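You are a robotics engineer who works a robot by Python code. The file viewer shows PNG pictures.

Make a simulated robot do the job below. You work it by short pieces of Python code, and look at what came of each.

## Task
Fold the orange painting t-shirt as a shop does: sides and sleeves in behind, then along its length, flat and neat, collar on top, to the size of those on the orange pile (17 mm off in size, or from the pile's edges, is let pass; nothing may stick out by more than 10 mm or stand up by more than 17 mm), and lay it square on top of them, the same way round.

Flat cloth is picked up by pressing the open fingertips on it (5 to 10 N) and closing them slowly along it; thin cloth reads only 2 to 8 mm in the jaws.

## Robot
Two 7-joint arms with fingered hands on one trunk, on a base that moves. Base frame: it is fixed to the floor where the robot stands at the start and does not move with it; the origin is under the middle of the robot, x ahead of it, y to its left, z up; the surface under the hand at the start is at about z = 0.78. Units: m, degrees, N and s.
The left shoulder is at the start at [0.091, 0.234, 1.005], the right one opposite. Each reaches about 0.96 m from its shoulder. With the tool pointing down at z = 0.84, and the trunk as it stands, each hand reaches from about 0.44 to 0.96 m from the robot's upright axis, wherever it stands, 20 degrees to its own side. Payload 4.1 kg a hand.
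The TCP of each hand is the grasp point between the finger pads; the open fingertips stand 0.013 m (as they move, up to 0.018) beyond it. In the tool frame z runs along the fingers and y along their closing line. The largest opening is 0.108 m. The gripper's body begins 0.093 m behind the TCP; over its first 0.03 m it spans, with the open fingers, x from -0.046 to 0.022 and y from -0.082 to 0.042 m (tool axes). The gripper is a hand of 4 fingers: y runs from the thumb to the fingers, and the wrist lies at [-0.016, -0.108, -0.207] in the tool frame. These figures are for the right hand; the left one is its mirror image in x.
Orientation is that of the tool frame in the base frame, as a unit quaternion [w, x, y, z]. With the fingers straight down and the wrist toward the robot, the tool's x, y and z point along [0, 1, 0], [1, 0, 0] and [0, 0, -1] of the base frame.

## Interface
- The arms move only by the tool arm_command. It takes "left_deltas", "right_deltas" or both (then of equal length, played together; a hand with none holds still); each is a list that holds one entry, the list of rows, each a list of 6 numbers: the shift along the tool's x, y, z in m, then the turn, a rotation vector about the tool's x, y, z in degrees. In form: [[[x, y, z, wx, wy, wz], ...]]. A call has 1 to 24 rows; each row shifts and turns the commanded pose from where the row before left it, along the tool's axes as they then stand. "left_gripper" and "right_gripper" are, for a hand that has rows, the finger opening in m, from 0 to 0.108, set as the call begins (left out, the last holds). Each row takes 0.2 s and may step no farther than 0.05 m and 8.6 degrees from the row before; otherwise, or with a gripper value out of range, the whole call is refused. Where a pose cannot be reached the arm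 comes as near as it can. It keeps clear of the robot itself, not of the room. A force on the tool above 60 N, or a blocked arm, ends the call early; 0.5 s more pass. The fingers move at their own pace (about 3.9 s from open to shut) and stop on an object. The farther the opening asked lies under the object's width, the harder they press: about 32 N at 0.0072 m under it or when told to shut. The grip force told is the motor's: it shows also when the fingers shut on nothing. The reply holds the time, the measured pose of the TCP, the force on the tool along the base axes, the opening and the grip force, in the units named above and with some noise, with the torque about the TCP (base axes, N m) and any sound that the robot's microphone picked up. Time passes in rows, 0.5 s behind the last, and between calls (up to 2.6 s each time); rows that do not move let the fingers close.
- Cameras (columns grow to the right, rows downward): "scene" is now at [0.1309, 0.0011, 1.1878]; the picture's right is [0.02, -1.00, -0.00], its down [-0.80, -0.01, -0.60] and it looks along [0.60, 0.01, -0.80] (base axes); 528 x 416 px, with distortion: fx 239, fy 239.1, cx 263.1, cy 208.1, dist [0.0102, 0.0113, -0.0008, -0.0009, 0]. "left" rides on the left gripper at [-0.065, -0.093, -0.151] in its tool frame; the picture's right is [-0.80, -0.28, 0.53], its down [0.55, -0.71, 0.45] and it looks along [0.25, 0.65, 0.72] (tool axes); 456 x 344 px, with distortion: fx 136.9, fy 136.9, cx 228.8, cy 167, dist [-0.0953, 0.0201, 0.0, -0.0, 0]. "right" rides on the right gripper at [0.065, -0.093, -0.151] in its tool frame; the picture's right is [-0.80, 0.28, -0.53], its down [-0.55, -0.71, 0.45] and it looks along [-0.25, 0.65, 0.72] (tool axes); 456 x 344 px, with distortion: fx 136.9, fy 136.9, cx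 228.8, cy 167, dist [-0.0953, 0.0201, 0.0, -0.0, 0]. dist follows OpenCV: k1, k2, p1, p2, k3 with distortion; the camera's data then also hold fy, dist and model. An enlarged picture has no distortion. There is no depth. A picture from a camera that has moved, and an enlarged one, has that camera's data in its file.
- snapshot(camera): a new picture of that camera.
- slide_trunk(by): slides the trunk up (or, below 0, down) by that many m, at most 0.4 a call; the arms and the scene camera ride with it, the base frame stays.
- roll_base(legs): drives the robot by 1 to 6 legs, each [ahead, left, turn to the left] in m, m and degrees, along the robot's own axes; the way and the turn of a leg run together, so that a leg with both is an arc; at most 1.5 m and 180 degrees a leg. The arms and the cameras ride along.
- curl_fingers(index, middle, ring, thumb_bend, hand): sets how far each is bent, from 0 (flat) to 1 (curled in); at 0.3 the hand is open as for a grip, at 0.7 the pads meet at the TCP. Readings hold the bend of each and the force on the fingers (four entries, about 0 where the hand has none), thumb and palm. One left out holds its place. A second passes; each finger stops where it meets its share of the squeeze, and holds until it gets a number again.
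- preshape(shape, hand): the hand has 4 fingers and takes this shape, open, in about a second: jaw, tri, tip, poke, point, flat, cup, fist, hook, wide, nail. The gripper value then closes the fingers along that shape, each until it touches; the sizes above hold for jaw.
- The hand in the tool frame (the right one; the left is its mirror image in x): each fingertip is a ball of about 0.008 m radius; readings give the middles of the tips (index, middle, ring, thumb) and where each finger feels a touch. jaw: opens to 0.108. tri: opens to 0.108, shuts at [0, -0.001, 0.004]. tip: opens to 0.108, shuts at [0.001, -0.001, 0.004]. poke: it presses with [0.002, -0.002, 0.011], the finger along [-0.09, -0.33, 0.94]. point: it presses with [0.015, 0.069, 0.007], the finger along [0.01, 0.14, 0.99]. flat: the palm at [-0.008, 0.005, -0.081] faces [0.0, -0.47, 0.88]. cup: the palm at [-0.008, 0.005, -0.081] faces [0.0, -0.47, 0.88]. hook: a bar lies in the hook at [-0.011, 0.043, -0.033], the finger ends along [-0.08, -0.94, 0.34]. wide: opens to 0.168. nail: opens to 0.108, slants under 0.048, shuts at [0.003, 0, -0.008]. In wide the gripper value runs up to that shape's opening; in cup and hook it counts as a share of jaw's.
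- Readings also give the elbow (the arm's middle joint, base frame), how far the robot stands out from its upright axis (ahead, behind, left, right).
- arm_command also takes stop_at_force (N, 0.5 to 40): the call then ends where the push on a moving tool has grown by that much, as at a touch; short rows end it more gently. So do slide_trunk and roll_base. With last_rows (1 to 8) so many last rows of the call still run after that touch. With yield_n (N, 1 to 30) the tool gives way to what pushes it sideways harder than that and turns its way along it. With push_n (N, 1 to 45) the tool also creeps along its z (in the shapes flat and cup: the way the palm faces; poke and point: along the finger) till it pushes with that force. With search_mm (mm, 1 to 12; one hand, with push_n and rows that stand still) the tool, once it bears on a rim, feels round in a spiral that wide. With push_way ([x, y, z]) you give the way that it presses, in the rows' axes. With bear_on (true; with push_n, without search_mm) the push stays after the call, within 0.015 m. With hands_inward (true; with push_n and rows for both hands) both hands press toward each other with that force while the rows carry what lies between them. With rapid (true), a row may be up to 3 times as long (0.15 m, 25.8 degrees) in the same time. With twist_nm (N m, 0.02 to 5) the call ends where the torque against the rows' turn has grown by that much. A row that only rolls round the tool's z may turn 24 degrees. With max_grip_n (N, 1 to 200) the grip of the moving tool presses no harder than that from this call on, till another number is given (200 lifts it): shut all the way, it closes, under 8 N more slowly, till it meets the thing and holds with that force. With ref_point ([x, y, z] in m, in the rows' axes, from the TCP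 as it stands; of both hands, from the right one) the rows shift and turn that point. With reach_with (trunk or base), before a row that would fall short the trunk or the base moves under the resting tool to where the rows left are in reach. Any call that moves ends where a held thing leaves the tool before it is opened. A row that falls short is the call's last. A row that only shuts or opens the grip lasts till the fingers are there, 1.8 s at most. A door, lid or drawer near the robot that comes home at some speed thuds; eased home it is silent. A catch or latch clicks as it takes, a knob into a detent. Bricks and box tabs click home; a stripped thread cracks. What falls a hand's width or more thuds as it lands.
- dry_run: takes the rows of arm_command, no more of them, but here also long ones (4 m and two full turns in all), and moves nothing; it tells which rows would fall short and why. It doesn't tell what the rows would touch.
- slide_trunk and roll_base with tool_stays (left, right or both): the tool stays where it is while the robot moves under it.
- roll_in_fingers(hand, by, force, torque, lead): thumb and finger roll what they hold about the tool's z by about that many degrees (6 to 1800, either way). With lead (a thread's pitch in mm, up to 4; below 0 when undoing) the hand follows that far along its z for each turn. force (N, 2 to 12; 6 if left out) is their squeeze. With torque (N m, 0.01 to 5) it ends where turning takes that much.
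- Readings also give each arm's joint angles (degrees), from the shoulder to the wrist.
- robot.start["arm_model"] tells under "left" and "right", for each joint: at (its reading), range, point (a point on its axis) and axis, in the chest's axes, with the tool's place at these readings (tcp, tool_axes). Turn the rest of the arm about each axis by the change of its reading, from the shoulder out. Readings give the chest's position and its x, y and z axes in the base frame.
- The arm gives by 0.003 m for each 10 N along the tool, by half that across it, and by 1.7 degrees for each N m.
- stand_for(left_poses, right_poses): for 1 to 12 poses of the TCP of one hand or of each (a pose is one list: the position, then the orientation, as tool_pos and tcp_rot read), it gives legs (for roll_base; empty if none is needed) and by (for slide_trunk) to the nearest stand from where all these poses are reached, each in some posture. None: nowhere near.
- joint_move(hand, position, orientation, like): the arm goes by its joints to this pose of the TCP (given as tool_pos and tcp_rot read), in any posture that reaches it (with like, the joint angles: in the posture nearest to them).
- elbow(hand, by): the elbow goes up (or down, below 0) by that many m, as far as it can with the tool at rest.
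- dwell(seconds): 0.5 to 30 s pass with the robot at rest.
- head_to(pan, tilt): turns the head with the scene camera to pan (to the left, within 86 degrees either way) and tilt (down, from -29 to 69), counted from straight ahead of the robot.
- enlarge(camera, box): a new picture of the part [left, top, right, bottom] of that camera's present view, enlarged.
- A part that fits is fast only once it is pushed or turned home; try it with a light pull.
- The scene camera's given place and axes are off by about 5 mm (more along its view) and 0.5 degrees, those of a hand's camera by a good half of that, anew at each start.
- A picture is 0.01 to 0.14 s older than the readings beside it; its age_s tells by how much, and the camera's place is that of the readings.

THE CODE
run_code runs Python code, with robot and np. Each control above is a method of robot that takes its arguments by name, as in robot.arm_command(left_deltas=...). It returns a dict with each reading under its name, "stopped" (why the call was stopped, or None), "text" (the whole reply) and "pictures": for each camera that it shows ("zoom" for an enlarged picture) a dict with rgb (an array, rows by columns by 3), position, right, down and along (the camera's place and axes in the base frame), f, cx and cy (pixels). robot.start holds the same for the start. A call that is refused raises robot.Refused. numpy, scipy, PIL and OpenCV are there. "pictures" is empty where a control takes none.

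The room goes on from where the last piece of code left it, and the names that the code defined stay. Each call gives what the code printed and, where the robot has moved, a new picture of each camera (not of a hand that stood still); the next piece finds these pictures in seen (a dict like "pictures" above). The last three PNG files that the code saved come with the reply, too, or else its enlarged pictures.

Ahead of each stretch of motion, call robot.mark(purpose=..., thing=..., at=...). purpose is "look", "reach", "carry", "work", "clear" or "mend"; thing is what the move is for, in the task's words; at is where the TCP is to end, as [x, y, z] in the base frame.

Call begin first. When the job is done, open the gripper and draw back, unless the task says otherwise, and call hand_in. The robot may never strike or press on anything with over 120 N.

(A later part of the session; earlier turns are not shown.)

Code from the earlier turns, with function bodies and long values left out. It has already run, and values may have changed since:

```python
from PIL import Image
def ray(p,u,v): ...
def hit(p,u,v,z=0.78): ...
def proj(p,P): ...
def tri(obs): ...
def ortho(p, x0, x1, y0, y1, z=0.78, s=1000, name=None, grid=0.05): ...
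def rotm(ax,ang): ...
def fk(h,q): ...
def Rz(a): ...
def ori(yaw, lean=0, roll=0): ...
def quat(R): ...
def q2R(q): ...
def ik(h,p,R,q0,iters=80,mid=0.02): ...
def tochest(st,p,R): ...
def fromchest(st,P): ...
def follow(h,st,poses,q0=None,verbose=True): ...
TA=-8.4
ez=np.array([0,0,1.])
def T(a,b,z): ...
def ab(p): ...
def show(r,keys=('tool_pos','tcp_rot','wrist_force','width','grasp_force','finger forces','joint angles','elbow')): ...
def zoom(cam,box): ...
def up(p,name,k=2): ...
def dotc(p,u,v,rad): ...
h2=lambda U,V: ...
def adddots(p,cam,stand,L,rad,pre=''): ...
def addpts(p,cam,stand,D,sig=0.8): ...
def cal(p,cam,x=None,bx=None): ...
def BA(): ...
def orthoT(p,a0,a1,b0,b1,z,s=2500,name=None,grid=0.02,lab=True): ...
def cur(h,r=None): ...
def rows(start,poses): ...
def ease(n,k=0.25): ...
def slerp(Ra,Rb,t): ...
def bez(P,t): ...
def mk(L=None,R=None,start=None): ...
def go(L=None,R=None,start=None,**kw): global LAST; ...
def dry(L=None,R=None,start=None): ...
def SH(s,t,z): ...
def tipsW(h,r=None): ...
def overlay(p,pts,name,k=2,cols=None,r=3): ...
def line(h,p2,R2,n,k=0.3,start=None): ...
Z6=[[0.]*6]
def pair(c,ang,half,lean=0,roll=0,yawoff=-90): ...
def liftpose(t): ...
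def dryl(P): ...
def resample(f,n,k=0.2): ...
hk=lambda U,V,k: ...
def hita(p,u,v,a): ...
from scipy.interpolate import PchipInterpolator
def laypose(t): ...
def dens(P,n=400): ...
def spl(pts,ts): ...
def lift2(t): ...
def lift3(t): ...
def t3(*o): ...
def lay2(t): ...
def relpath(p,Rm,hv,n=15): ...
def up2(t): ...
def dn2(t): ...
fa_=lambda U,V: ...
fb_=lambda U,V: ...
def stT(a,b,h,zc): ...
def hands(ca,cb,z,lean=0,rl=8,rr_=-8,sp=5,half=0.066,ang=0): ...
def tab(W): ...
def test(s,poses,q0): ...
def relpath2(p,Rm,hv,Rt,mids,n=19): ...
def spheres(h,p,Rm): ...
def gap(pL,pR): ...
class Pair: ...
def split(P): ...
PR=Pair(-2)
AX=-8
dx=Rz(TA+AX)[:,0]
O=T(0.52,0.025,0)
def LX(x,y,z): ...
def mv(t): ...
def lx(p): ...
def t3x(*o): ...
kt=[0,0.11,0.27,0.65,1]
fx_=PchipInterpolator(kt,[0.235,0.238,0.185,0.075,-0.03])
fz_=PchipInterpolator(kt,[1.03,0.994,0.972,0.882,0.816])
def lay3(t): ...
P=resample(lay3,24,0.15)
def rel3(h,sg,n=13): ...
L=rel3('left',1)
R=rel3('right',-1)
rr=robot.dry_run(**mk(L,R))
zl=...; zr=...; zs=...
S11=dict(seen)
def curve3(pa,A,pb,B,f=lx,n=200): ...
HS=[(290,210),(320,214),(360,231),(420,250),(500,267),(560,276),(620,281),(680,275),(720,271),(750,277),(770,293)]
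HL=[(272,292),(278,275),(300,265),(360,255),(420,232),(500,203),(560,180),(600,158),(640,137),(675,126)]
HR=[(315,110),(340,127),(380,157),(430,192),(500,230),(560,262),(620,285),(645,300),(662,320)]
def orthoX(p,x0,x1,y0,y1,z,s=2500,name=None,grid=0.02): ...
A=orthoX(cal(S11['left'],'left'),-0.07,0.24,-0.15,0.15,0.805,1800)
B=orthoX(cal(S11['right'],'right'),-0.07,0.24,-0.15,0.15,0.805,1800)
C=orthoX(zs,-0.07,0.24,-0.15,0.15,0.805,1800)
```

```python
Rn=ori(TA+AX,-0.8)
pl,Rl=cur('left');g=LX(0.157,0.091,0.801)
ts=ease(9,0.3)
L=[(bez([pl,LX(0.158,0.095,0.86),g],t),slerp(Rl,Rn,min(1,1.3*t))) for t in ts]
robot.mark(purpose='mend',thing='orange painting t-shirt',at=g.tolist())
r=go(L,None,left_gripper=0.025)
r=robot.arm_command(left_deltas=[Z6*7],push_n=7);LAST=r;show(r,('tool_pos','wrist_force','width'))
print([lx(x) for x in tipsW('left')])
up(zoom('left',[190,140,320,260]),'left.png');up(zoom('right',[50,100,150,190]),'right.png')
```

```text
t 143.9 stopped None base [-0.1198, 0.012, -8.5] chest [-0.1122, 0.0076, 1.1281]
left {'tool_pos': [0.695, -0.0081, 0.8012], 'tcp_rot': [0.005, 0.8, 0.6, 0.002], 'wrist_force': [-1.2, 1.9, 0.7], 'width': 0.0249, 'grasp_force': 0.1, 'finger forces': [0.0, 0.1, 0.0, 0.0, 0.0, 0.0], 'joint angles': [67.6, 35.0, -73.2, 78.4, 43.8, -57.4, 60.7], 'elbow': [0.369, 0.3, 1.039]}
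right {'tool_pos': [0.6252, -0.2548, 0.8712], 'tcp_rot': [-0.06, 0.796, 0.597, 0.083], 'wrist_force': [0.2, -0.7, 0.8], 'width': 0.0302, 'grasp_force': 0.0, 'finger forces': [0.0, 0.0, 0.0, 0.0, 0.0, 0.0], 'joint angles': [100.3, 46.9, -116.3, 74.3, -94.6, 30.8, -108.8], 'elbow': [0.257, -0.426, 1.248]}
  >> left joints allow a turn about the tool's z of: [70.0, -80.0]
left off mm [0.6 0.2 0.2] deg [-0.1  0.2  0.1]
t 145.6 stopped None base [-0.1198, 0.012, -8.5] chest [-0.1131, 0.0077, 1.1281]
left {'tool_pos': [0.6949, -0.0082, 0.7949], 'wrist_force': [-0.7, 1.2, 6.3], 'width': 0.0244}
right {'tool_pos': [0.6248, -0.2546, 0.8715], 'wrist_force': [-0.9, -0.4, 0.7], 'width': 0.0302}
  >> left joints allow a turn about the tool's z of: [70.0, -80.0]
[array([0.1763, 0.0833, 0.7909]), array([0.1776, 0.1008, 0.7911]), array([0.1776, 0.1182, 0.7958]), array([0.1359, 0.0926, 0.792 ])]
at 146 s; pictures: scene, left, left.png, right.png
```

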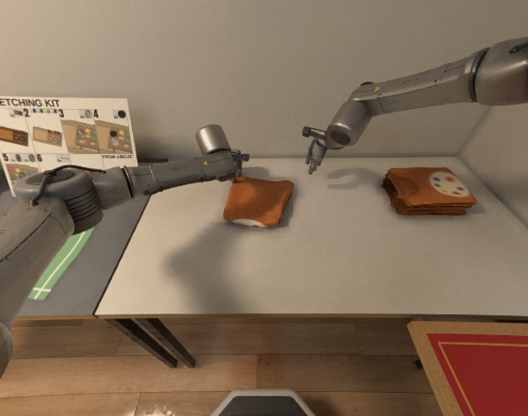

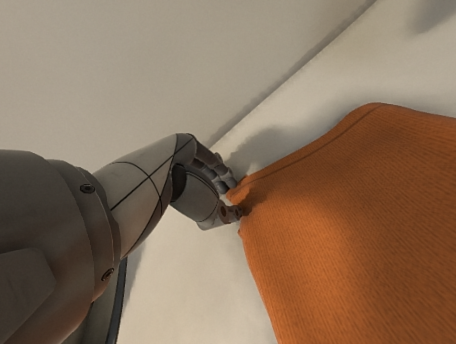

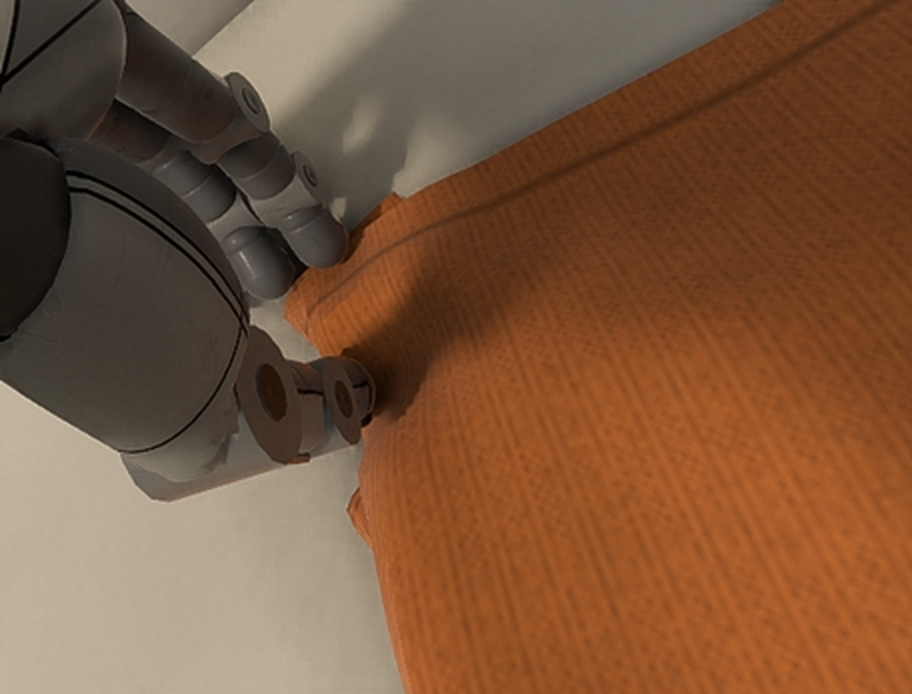

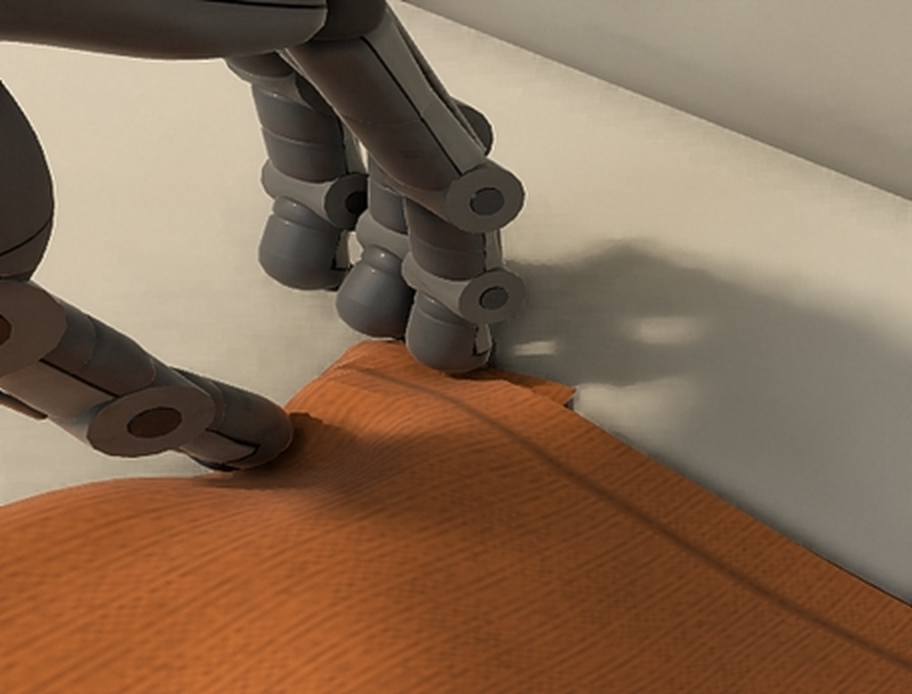

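```python
r=robot.arm_command(left_deltas=[Z6*7],left_gripper=0.0,push_n=7,max_grip_n=11);LAST=r;show(r,('tool_pos','width','grasp_force'))
pl,Rl=cur('left');g=LX(0.125,0.105,0.86)
L=[(bez([pl,pl+0.03*ez,g],t),Rl) for t in ease(7,0.3)]
robot.mark(purpose='mend',thing='orange painting t-shirt',at=g.tolist())
r=go(L,None);print(r['left_fingertips'])
up(zoom('left',[190,140,340,290]),'left.png');up(zoom('right',[20,80,200,240]),'right.png');up(zoom('scene',[205,140,315,240]),'a.png')
```

```text
t 148.9 stopped None base [-0.1198, 0.012, -8.5] chest [-0.113, 0.0076, 1.1281]
left {'tool_pos': [0.6953, -0.008, 0.7956], 'width': 0.0, 'grasp_force': 11.5}
right {'tool_pos': [0.6249, -0.2547, 0.8715], 'width': 0.0302, 'grasp_force': 0.0}
  >> left joints allow a turn about the tool's z of: [70.0, -80.0]
t 150.9 stopped None base [-0.1198, 0.012, -8.5] chest [-0.1122, 0.0078, 1.1281]
left {'tool_pos': [0.667, 0.0144, 0.8567], 'tcp_rot': [0.005, 0.8, 0.6, 0.003], 'wrist_force': [1.7, -1.0, -1.8], 'width': 0.0, 'grasp_force': 11.1, 'finger forces': [0.0, 0.1, 0.1, 0.0, 0.0, 0.1], 'joint angles': [68.3, 42.2, -69.8, 91.1, 45.4, -64.5, 62.4], 'elbow': [0.364, 0.343, 1.064]}
right {'tool_pos': [0.6253, -0.2547, 0.8712], 'tcp_rot': [-0.06, 0.796, 0.597, 0.083], 'wrist_force': [-0.9, -0.9, 0.6], 'width': 0.0302, 'grasp_force': 0.0, 'finger forces': [0.0, 0.0, 0.0, 0.1, 0.0, 0.1], 'joint angles': [100.3, 46.9, -116.3, 74.3, -94.5, 30.8, -108.9], 'elbow': [0.257, -0.426, 1.248]}
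  >> left joints allow a turn about the tool's z of: [90.0, -100.0]
left off mm [-0.6  0.2 -3.3] deg [0.2 0.1 0. ]
[[-0.0092, 0.0052, 0.005], [0.0092, -0.0017, 0.0022], [0.0266, -0.0003, -0.0002], [-0.0007, -0.0091, 0.0039]]
at 151 s; pictures: scene, left, left.png, right.png, a.png
```

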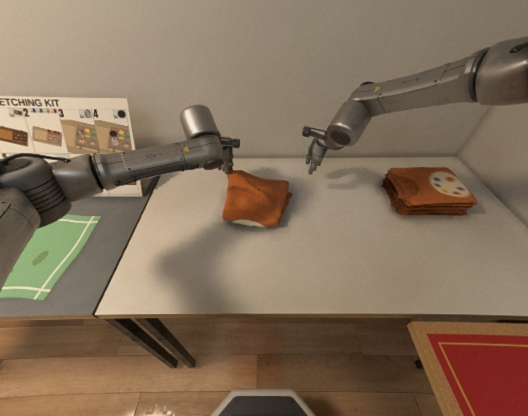

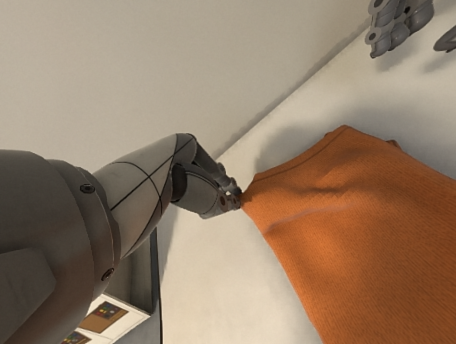

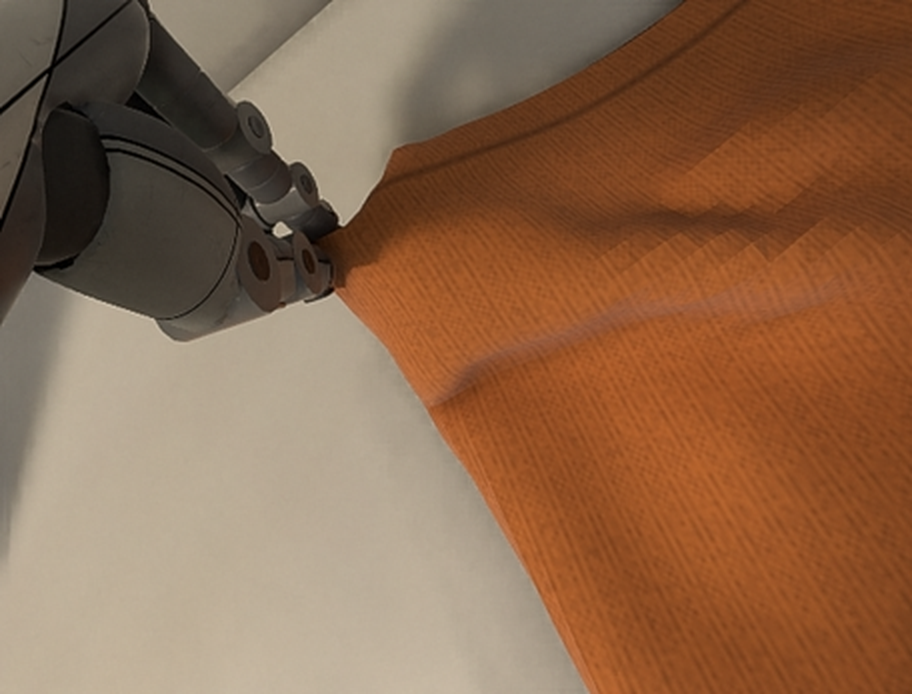

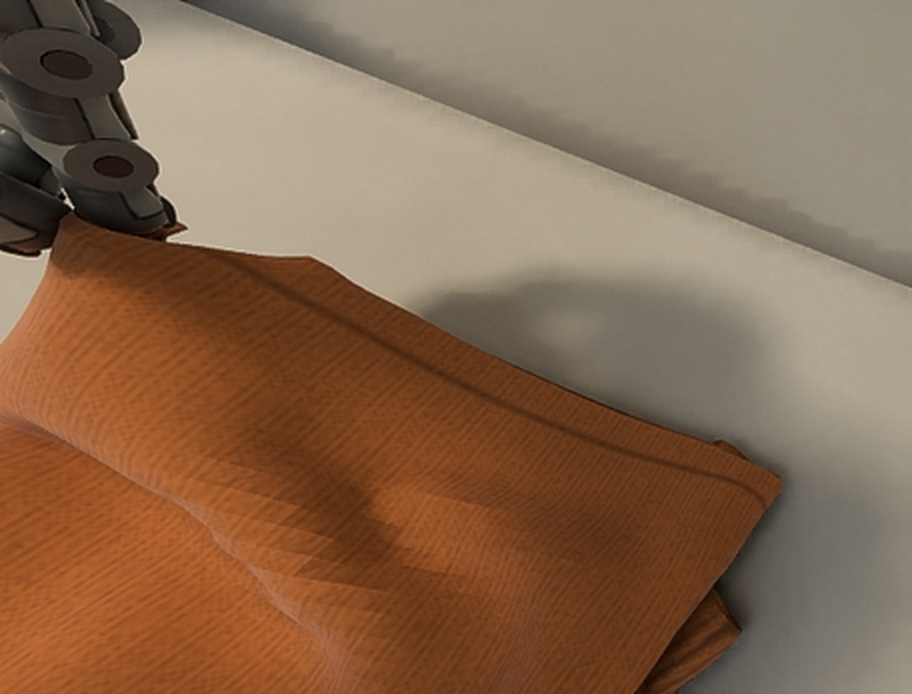

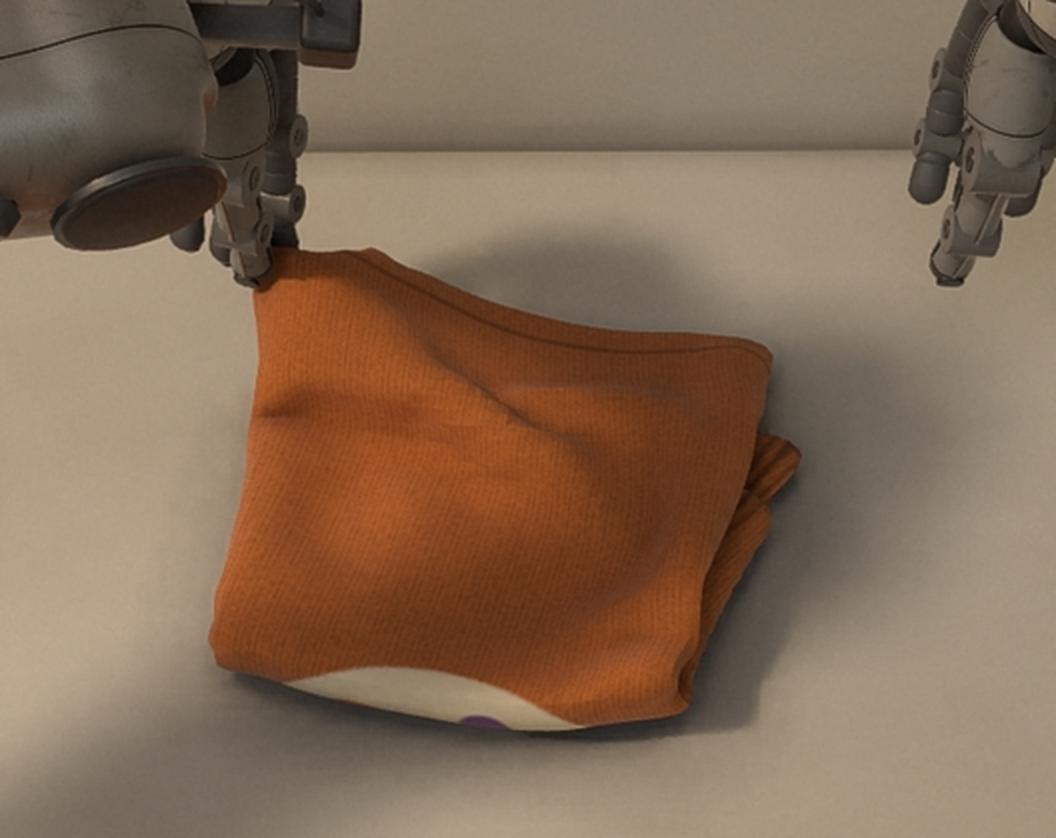

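```python
zr=cal(zoom('right',[20,80,200,240]),'right');zl=cal(zoom('left',[190,120,400,300]),'left')
pts=[LX(0.184,0.0615,0.782),LX(0.115,0.102,0.79),LX(0.17,-0.046,0.782),LX(0.105,-0.115,0.789)]
overlay(zr,pts,'right.png',r=5);overlay(zl,pts,'left.png',r=5)
c_=proj(cal(seen['left'],'left'),cur('left')[0])[0]
up(zoom('right',[30,105,80,145]),'a.png')
```

```text
at 151 s; pictures: right.png, left.png, a.png
```

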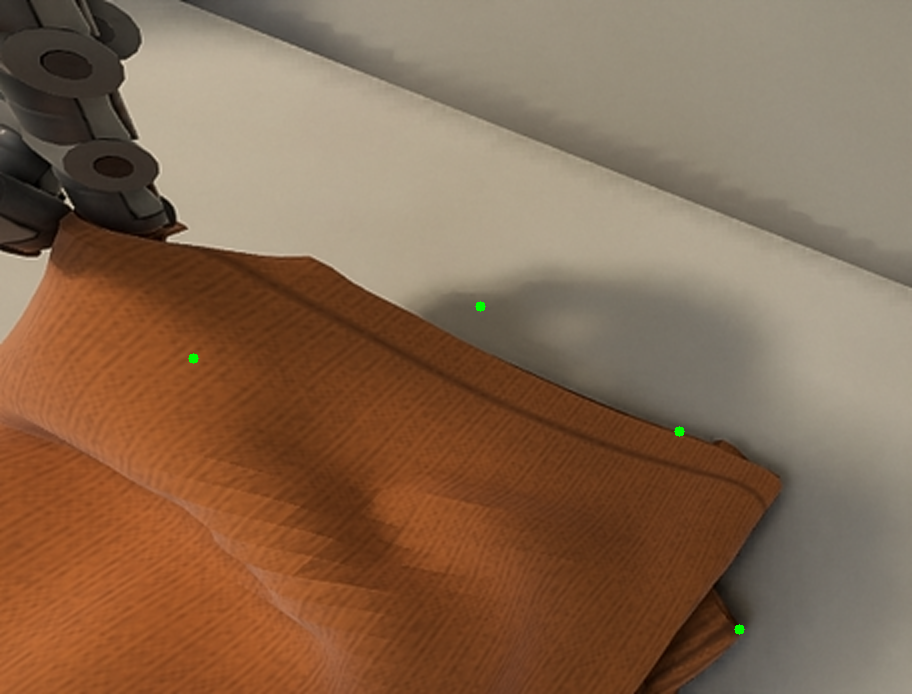

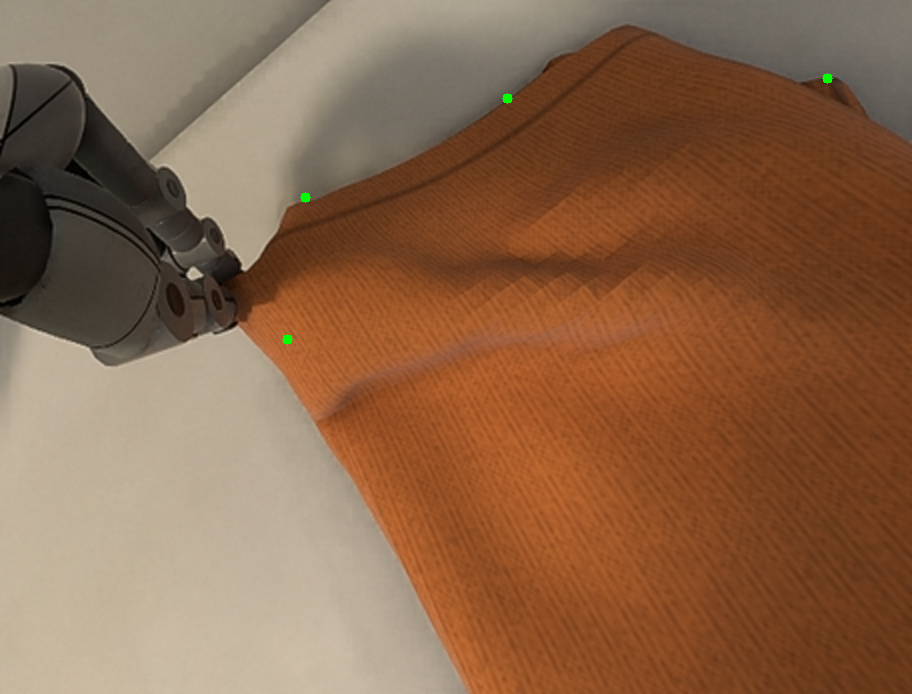

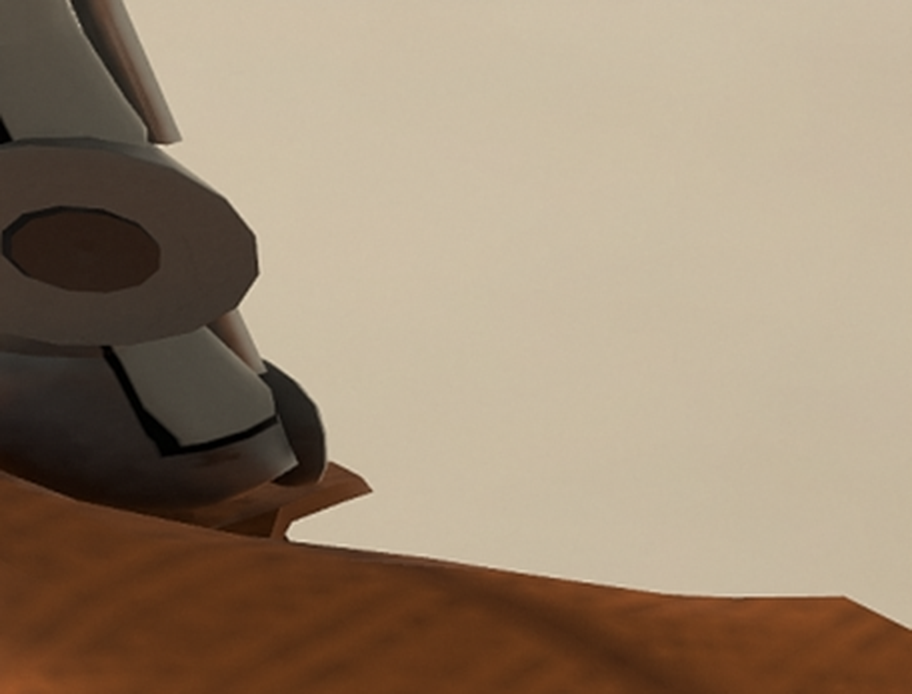

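```python
r=robot.snapshot(camera='scene')
from PIL import Image
for cam in ['scene','left','right']:
    r=robot.snapshot(camera=cam)
    p=r['pictures'][cam]
    im=Image.fromarray(p['rgb']); im=im.resize((im.width*2,im.height*2),Image.LANCZOS); im.save(f'/tmp/s_{cam}.png')
print(r['text'])
```

```text
taken
at 151 s; pictures: s_scene.png, s_left.png, s_right.png
```

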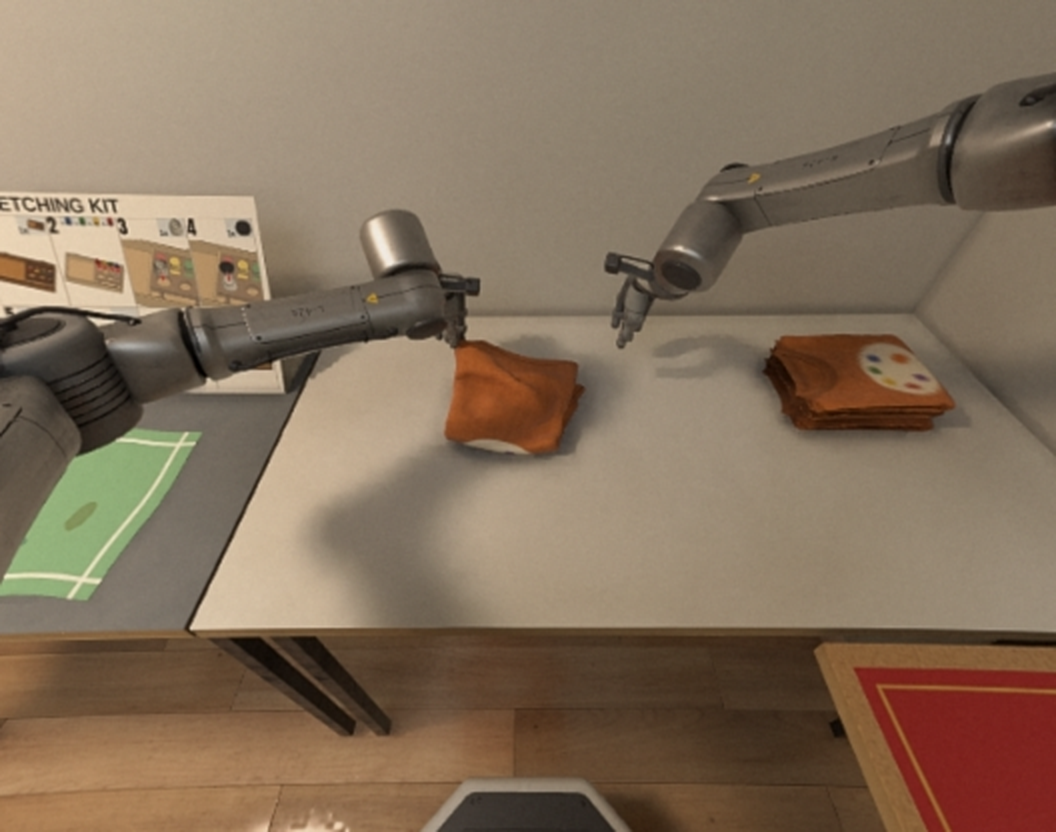

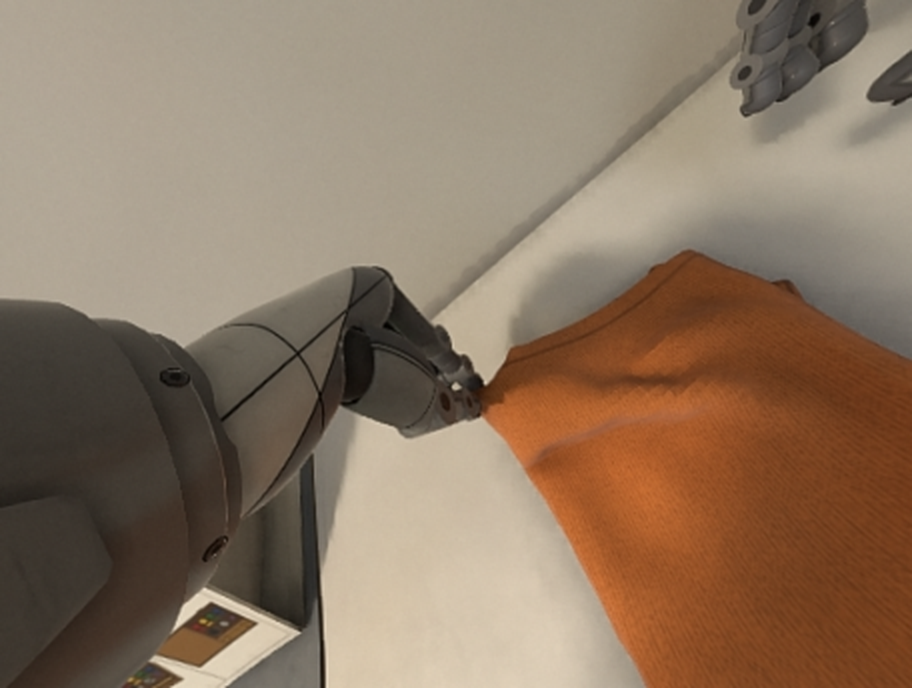

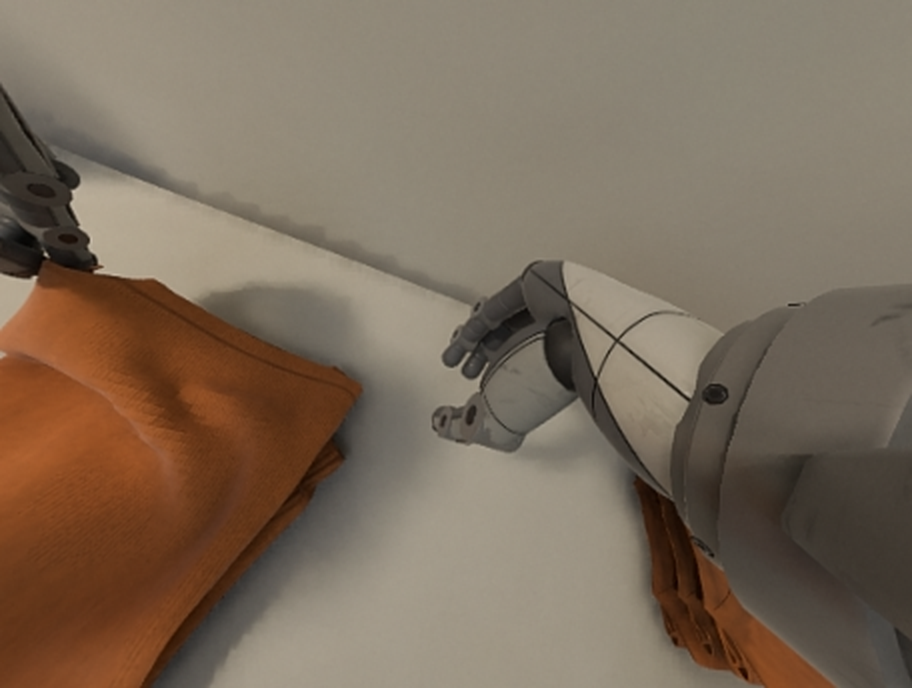

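```python
z1=zoom('right',[0,90,190,280]); z2=zoom('scene',[205,150,305,240]); z3=zoom('left',[200,110,420,290])
show(LAST)
```

```text
t 150.9 stopped None base [-0.1198, 0.012, -8.5] chest [-0.1122, 0.0078, 1.1281]
left {'tool_pos': [0.667, 0.0144, 0.8567], 'tcp_rot': [0.005, 0.8, 0.6, 0.003], 'wrist_force': [1.7, -1.0, -1.8], 'width': 0.0, 'grasp_force': 11.1, 'finger forces': [0.0, 0.1, 0.1, 0.0, 0.0, 0.1], 'joint angles': [68.3, 42.2, -69.8, 91.1, 45.4, -64.5, 62.4], 'elbow': [0.364, 0.343, 1.064]}
right {'tool_pos': [0.6253, -0.2547, 0.8712], 'tcp_rot': [-0.06, 0.796, 0.597, 0.083], 'wrist_force': [-0.9, -0.9, 0.6], 'width': 0.0302, 'grasp_force': 0.0, 'finger forces': [0.0, 0.0, 0.0, 0.1, 0.0, 0.1], 'joint angles': [100.3, 46.9, -116.3, 74.3, -94.5, 30.8, -108.9], 'elbow': [0.257, -0.426, 1.248]}
  >> left joints allow a turn about the tool's z of: [90.0, -100.0]
at 151 s; pictures: 203_zoom.png, 204_zoom.png, 205_zoom.png
```

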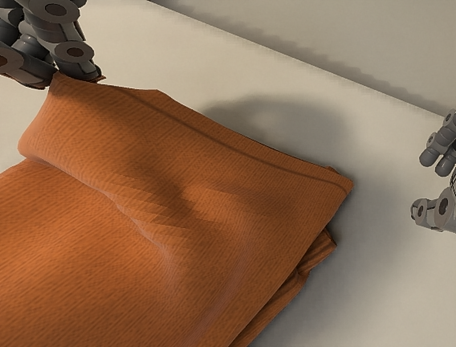

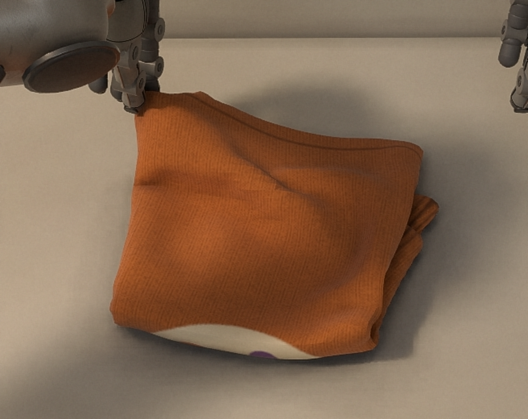

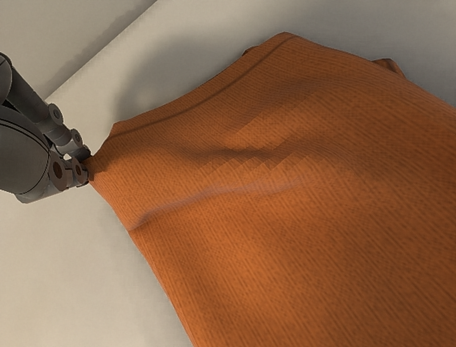

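```python
zs=cal(zoom('scene',[255,165,305,215]),'scene'); zr=cal(zoom('right',[125,165,205,265]),'right'); zl=cal(zoom('left',[305,110,415,175]),'left')
up(zs,'/tmp/a.png');up(zr,'/tmp/b.png');up(zl,'/tmp/c.png')
print(zs['rgb'].shape,zr['rgb'].shape,zl['rgb'].shape)
```

```text
(419, 528, 3) (347, 456, 3) (347, 456, 3)
at 151 s; pictures: a.png, b.png, c.png
```

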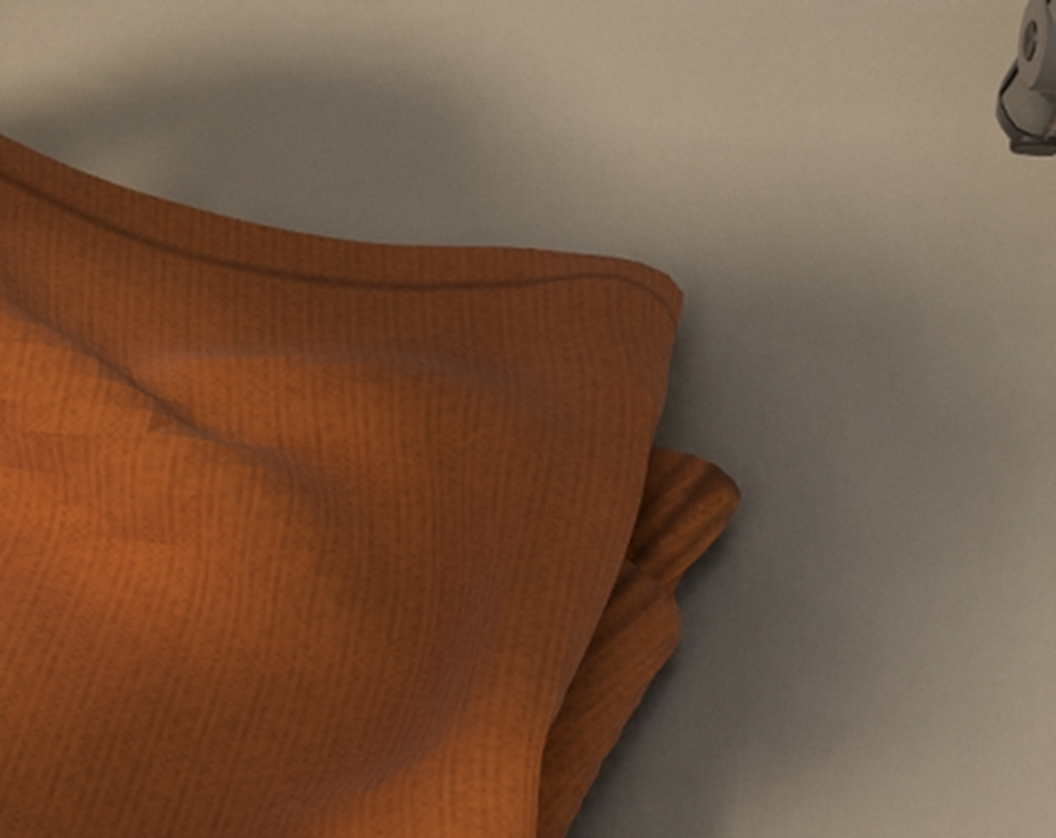

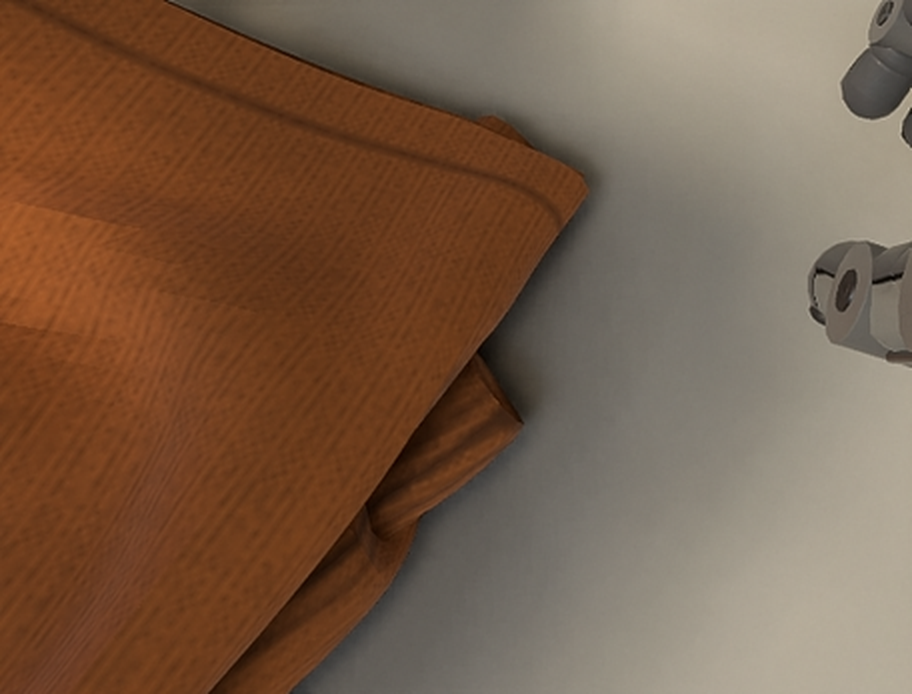

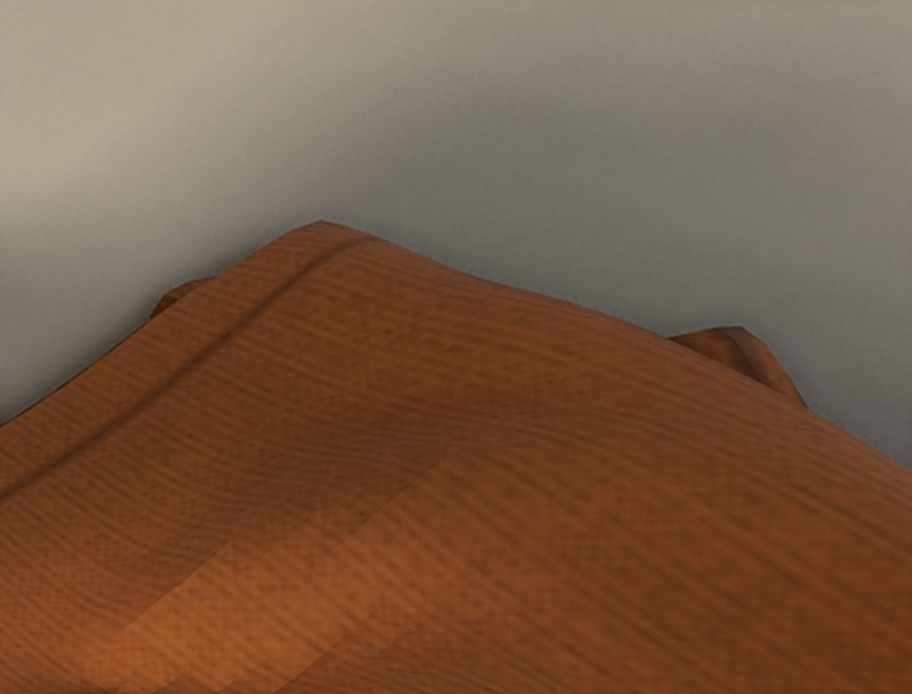

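```python
print('hem corner',t3x((zs,682,292),(zr,588,186),(zl,325,220)))
print('hem corner sr',t3x((zs,682,292),(zr,588,186)))
print('tip',t3x((zr,495,116),(zl,170,290)))
print('shoulder',t3x((zs,740,493),(zr,522,424),(zl,735,326)))
print('shoulder sr',t3x((zs,740,493),(zr,522,424)))
print('notch',t3x((zs,627,560),(zr,363,505)))
for n,p,uv in [('sh line a',zs,(652,448)),('sh line b',zr,(478,353))]:
    print(n,lx(hit(p,*h2(*uv),0.79)))
print(lx(cur('left')[0]),lx(cur('right')[0]))
```

```text
hem corner (array([ 0.1657, -0.0998,  0.787 ]), array([0.6, 0.3, 0.6]))
hem corner sr (array([ 0.1664, -0.0995,  0.7857]), array([0.1, 0.1]))
tip (array([ 0.1703, -0.0679,  0.7912]), array([0.9, 0.9]))
shoulder (array([ 0.1044, -0.1161,  0.788 ]), array([0.7, 0.4, 0.6]))
shoulder sr (array([ 0.1051, -0.1158,  0.7865]), array([0.1, 0.1]))
notch (array([ 0.0785, -0.0948,  0.7906]), array([0.1, 0.1]))
sh line a [ 0.1122 -0.0973  0.79  ]
sh line b [ 0.1147 -0.0984  0.79  ]
[0.1243 0.105  0.8567] [ 0.1603 -0.1649  0.8712]
at 151 s; pictures: none, as the robot has not moved
```

```python
YX=TA+AX
L=line('left',LX(0.065,0.10,0.905),ori(YX,0,0),6)
R=line('right',LX(0.215,-0.12,0.905),ori(YX,0,-12),6)
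print(dry(L,R))
```

```text
every row is in reach
left fingertips at the last pose, as now bent (base frame): [[0.611, 0.016, 0.9], [0.61, 0.036, 0.903], [0.616, 0.052, 0.905], [0.6, 0.027, 0.901]]
right fingertips at the last pose, as now bent (base frame): [[0.715, -0.224, 0.903], [0.71, -0.241, 0.9], [0.706, -0.259, 0.9], [0.668, -0.221, 0.902]]
None
at 151 s; pictures: scene
```

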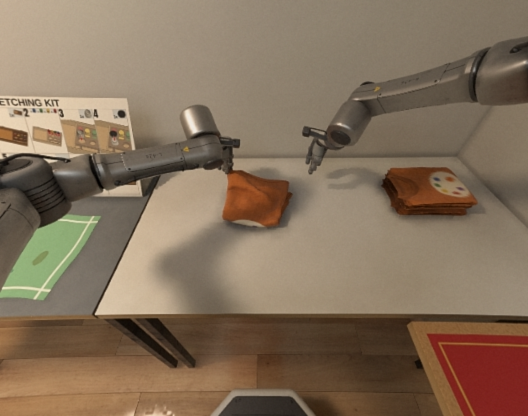

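```python
robot.mark(purpose='mend',thing='orange painting t-shirt: open the hem half again',at=[round(float(v),3) for v in L[-1][0]])
go(L,R)
z1=zoom('right',[0,90,230,300]); z2=zoom('scene',[195,140,305,240])
```

```text
t 152.6 stopped None base [-0.1198, 0.012, -8.5] chest [-0.1121, 0.008, 1.1282]
left {'tool_pos': [0.6089, 0.0265, 0.9048], 'tcp_rot': [0.002, 0.801, 0.598, -0.001], 'wrist_force': [0.0, -0.5, -2.2], 'width': 0.0, 'grasp_force': 10.6, 'finger forces': [0.0, 0.0, 0.1, 0.1, 0.0, 0.1], 'joint angles': [69.3, 49.2, -67.9, 106.6, 47.7, -72.2, 67.9], 'elbow': [0.354, 0.381, 1.091]}
right {'tool_pos': [0.6901, -0.2265, 0.9043], 'tcp_rot': [-0.062, 0.796, 0.597, 0.082], 'wrist_force': [-0.8, 0.1, 1.0], 'width': 0.0302, 'grasp_force': 0.1, 'finger forces': [0.0, 0.0, 0.1, 0.1, 0.0, 0.1], 'joint angles': [97.2, 39.6, -109.0, 56.9, -82.4, 36.7, -125.9], 'elbow': [0.284, -0.388, 1.221]}
  >> left joints allow a turn about the tool's z of: [140.0, -150.0]
  >> right joints allow a turn about the tool's z of: [60.0, -20.0]
left off mm [ 0.2  0.2 -0.2] deg [-0.3 -0.  -0.1]
right off mm [-0.3  0.6 -0.7] deg [-0.2  0.1  0.1]
at 153 s; pictures: scene, right, left, 212_zoom.png, 213_zoom.png
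```

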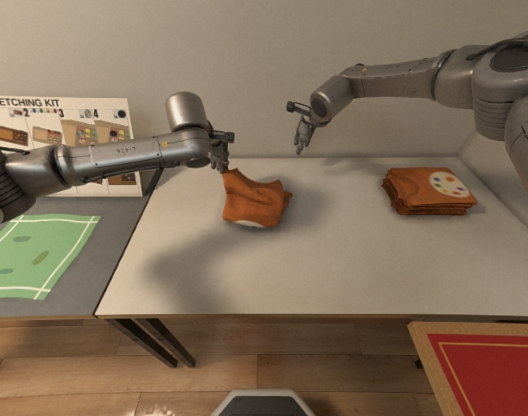

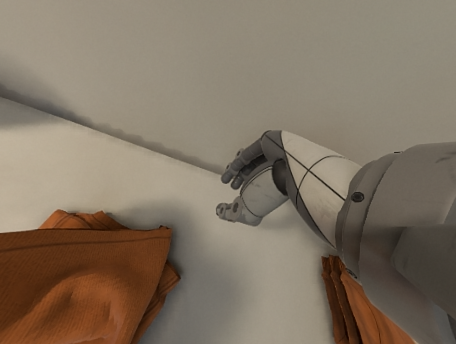

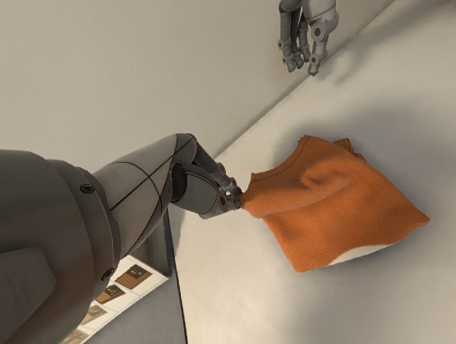

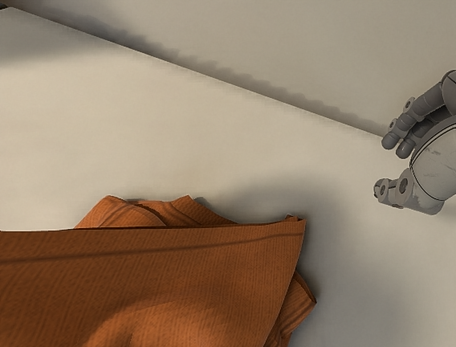

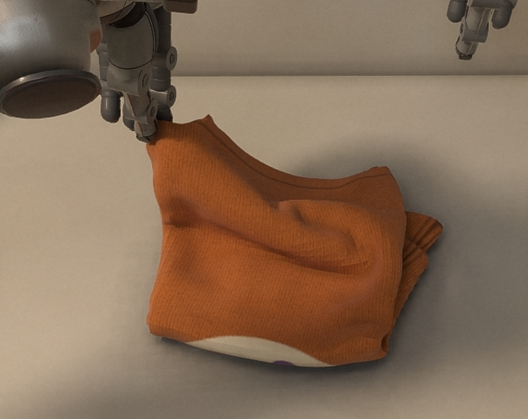

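```python
pr=cal(z1,'right')
for n,uv in [('left shoulder?',(108,196)),('collar?',(188,196)),('c2',(168,203)),('e',(74,228)),('e2',(238,224))]:
    print(n,lx(hit(pr,*uv,0.787)))
```

```text
left shoulder? [0.1196 0.1061 0.787 ]
collar? [0.1436 0.052  0.787 ]
c2 [0.1319 0.0613 0.787 ]
e [0.0918 0.1022 0.787 ]
e2 [ 0.1379 -0.0071  0.787 ]
at 153 s; pictures: none, as the robot has not moved
```

```python
n=11
pL,RL=cur('left');pR,RR=cur('right')
ts=ease(n,0.25)
PL=spl([pL,LX(0.0,0.10,0.95),LX(-0.07,0.10,0.962),LX(-0.14,0.10,0.94),LX(-0.19,0.10,0.905)],ts)
L=[(p,slerp(RL,ori(YX-10,0,0),t)) for p,t in zip(PL,ts)]
tr=np.clip((np.arange(n)+1-2)/(n-2),0,1);tr=np.interp(tr,np.linspace(0,1,10),np.r_[0,ease(9,0.3)])
R=[(bez([pR,LX(0.20,0.0,0.91),LX(0.10,0.06,0.875)],t),slerp(RR,ori(YX+8,0,-8),t)) for t in tr]
dry(L,R)
print([round(gap(l,r),3) for l,r in zip(L,R)])
```

```text
left hand would fall short: row 9, 10, 11 (row 9: joint 4, 6 at its end (1 is at the shoulder); short by 0.032 m and 1.0 degrees; another posture of the arm reaches the last pose; with reach_with the robot looks for a place from which the rows are in reach)
left fingertips at the last pose, as now bent (base frame): [[0.364, 0.087, 0.901], [0.367, 0.107, 0.904], [0.376, 0.121, 0.906], [0.355, 0.1, 0.902]]
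right fingertips at the last pose, as now bent (base frame): [[0.657, -0.016, 0.874], [0.654, -0.034, 0.872], [0.652, -0.052, 0.873], [0.61, -0.019, 0.874]]
[np.float64(0.154), np.float64(0.164), np.float64(0.161), np.float64(0.155), np.float64(0.145), np.float64(0.141), np.float64(0.141), np.float64(0.141), np.float64(0.14), np.float64(0.138), np.float64(0.137)]
at 153 s; pictures: scene
```

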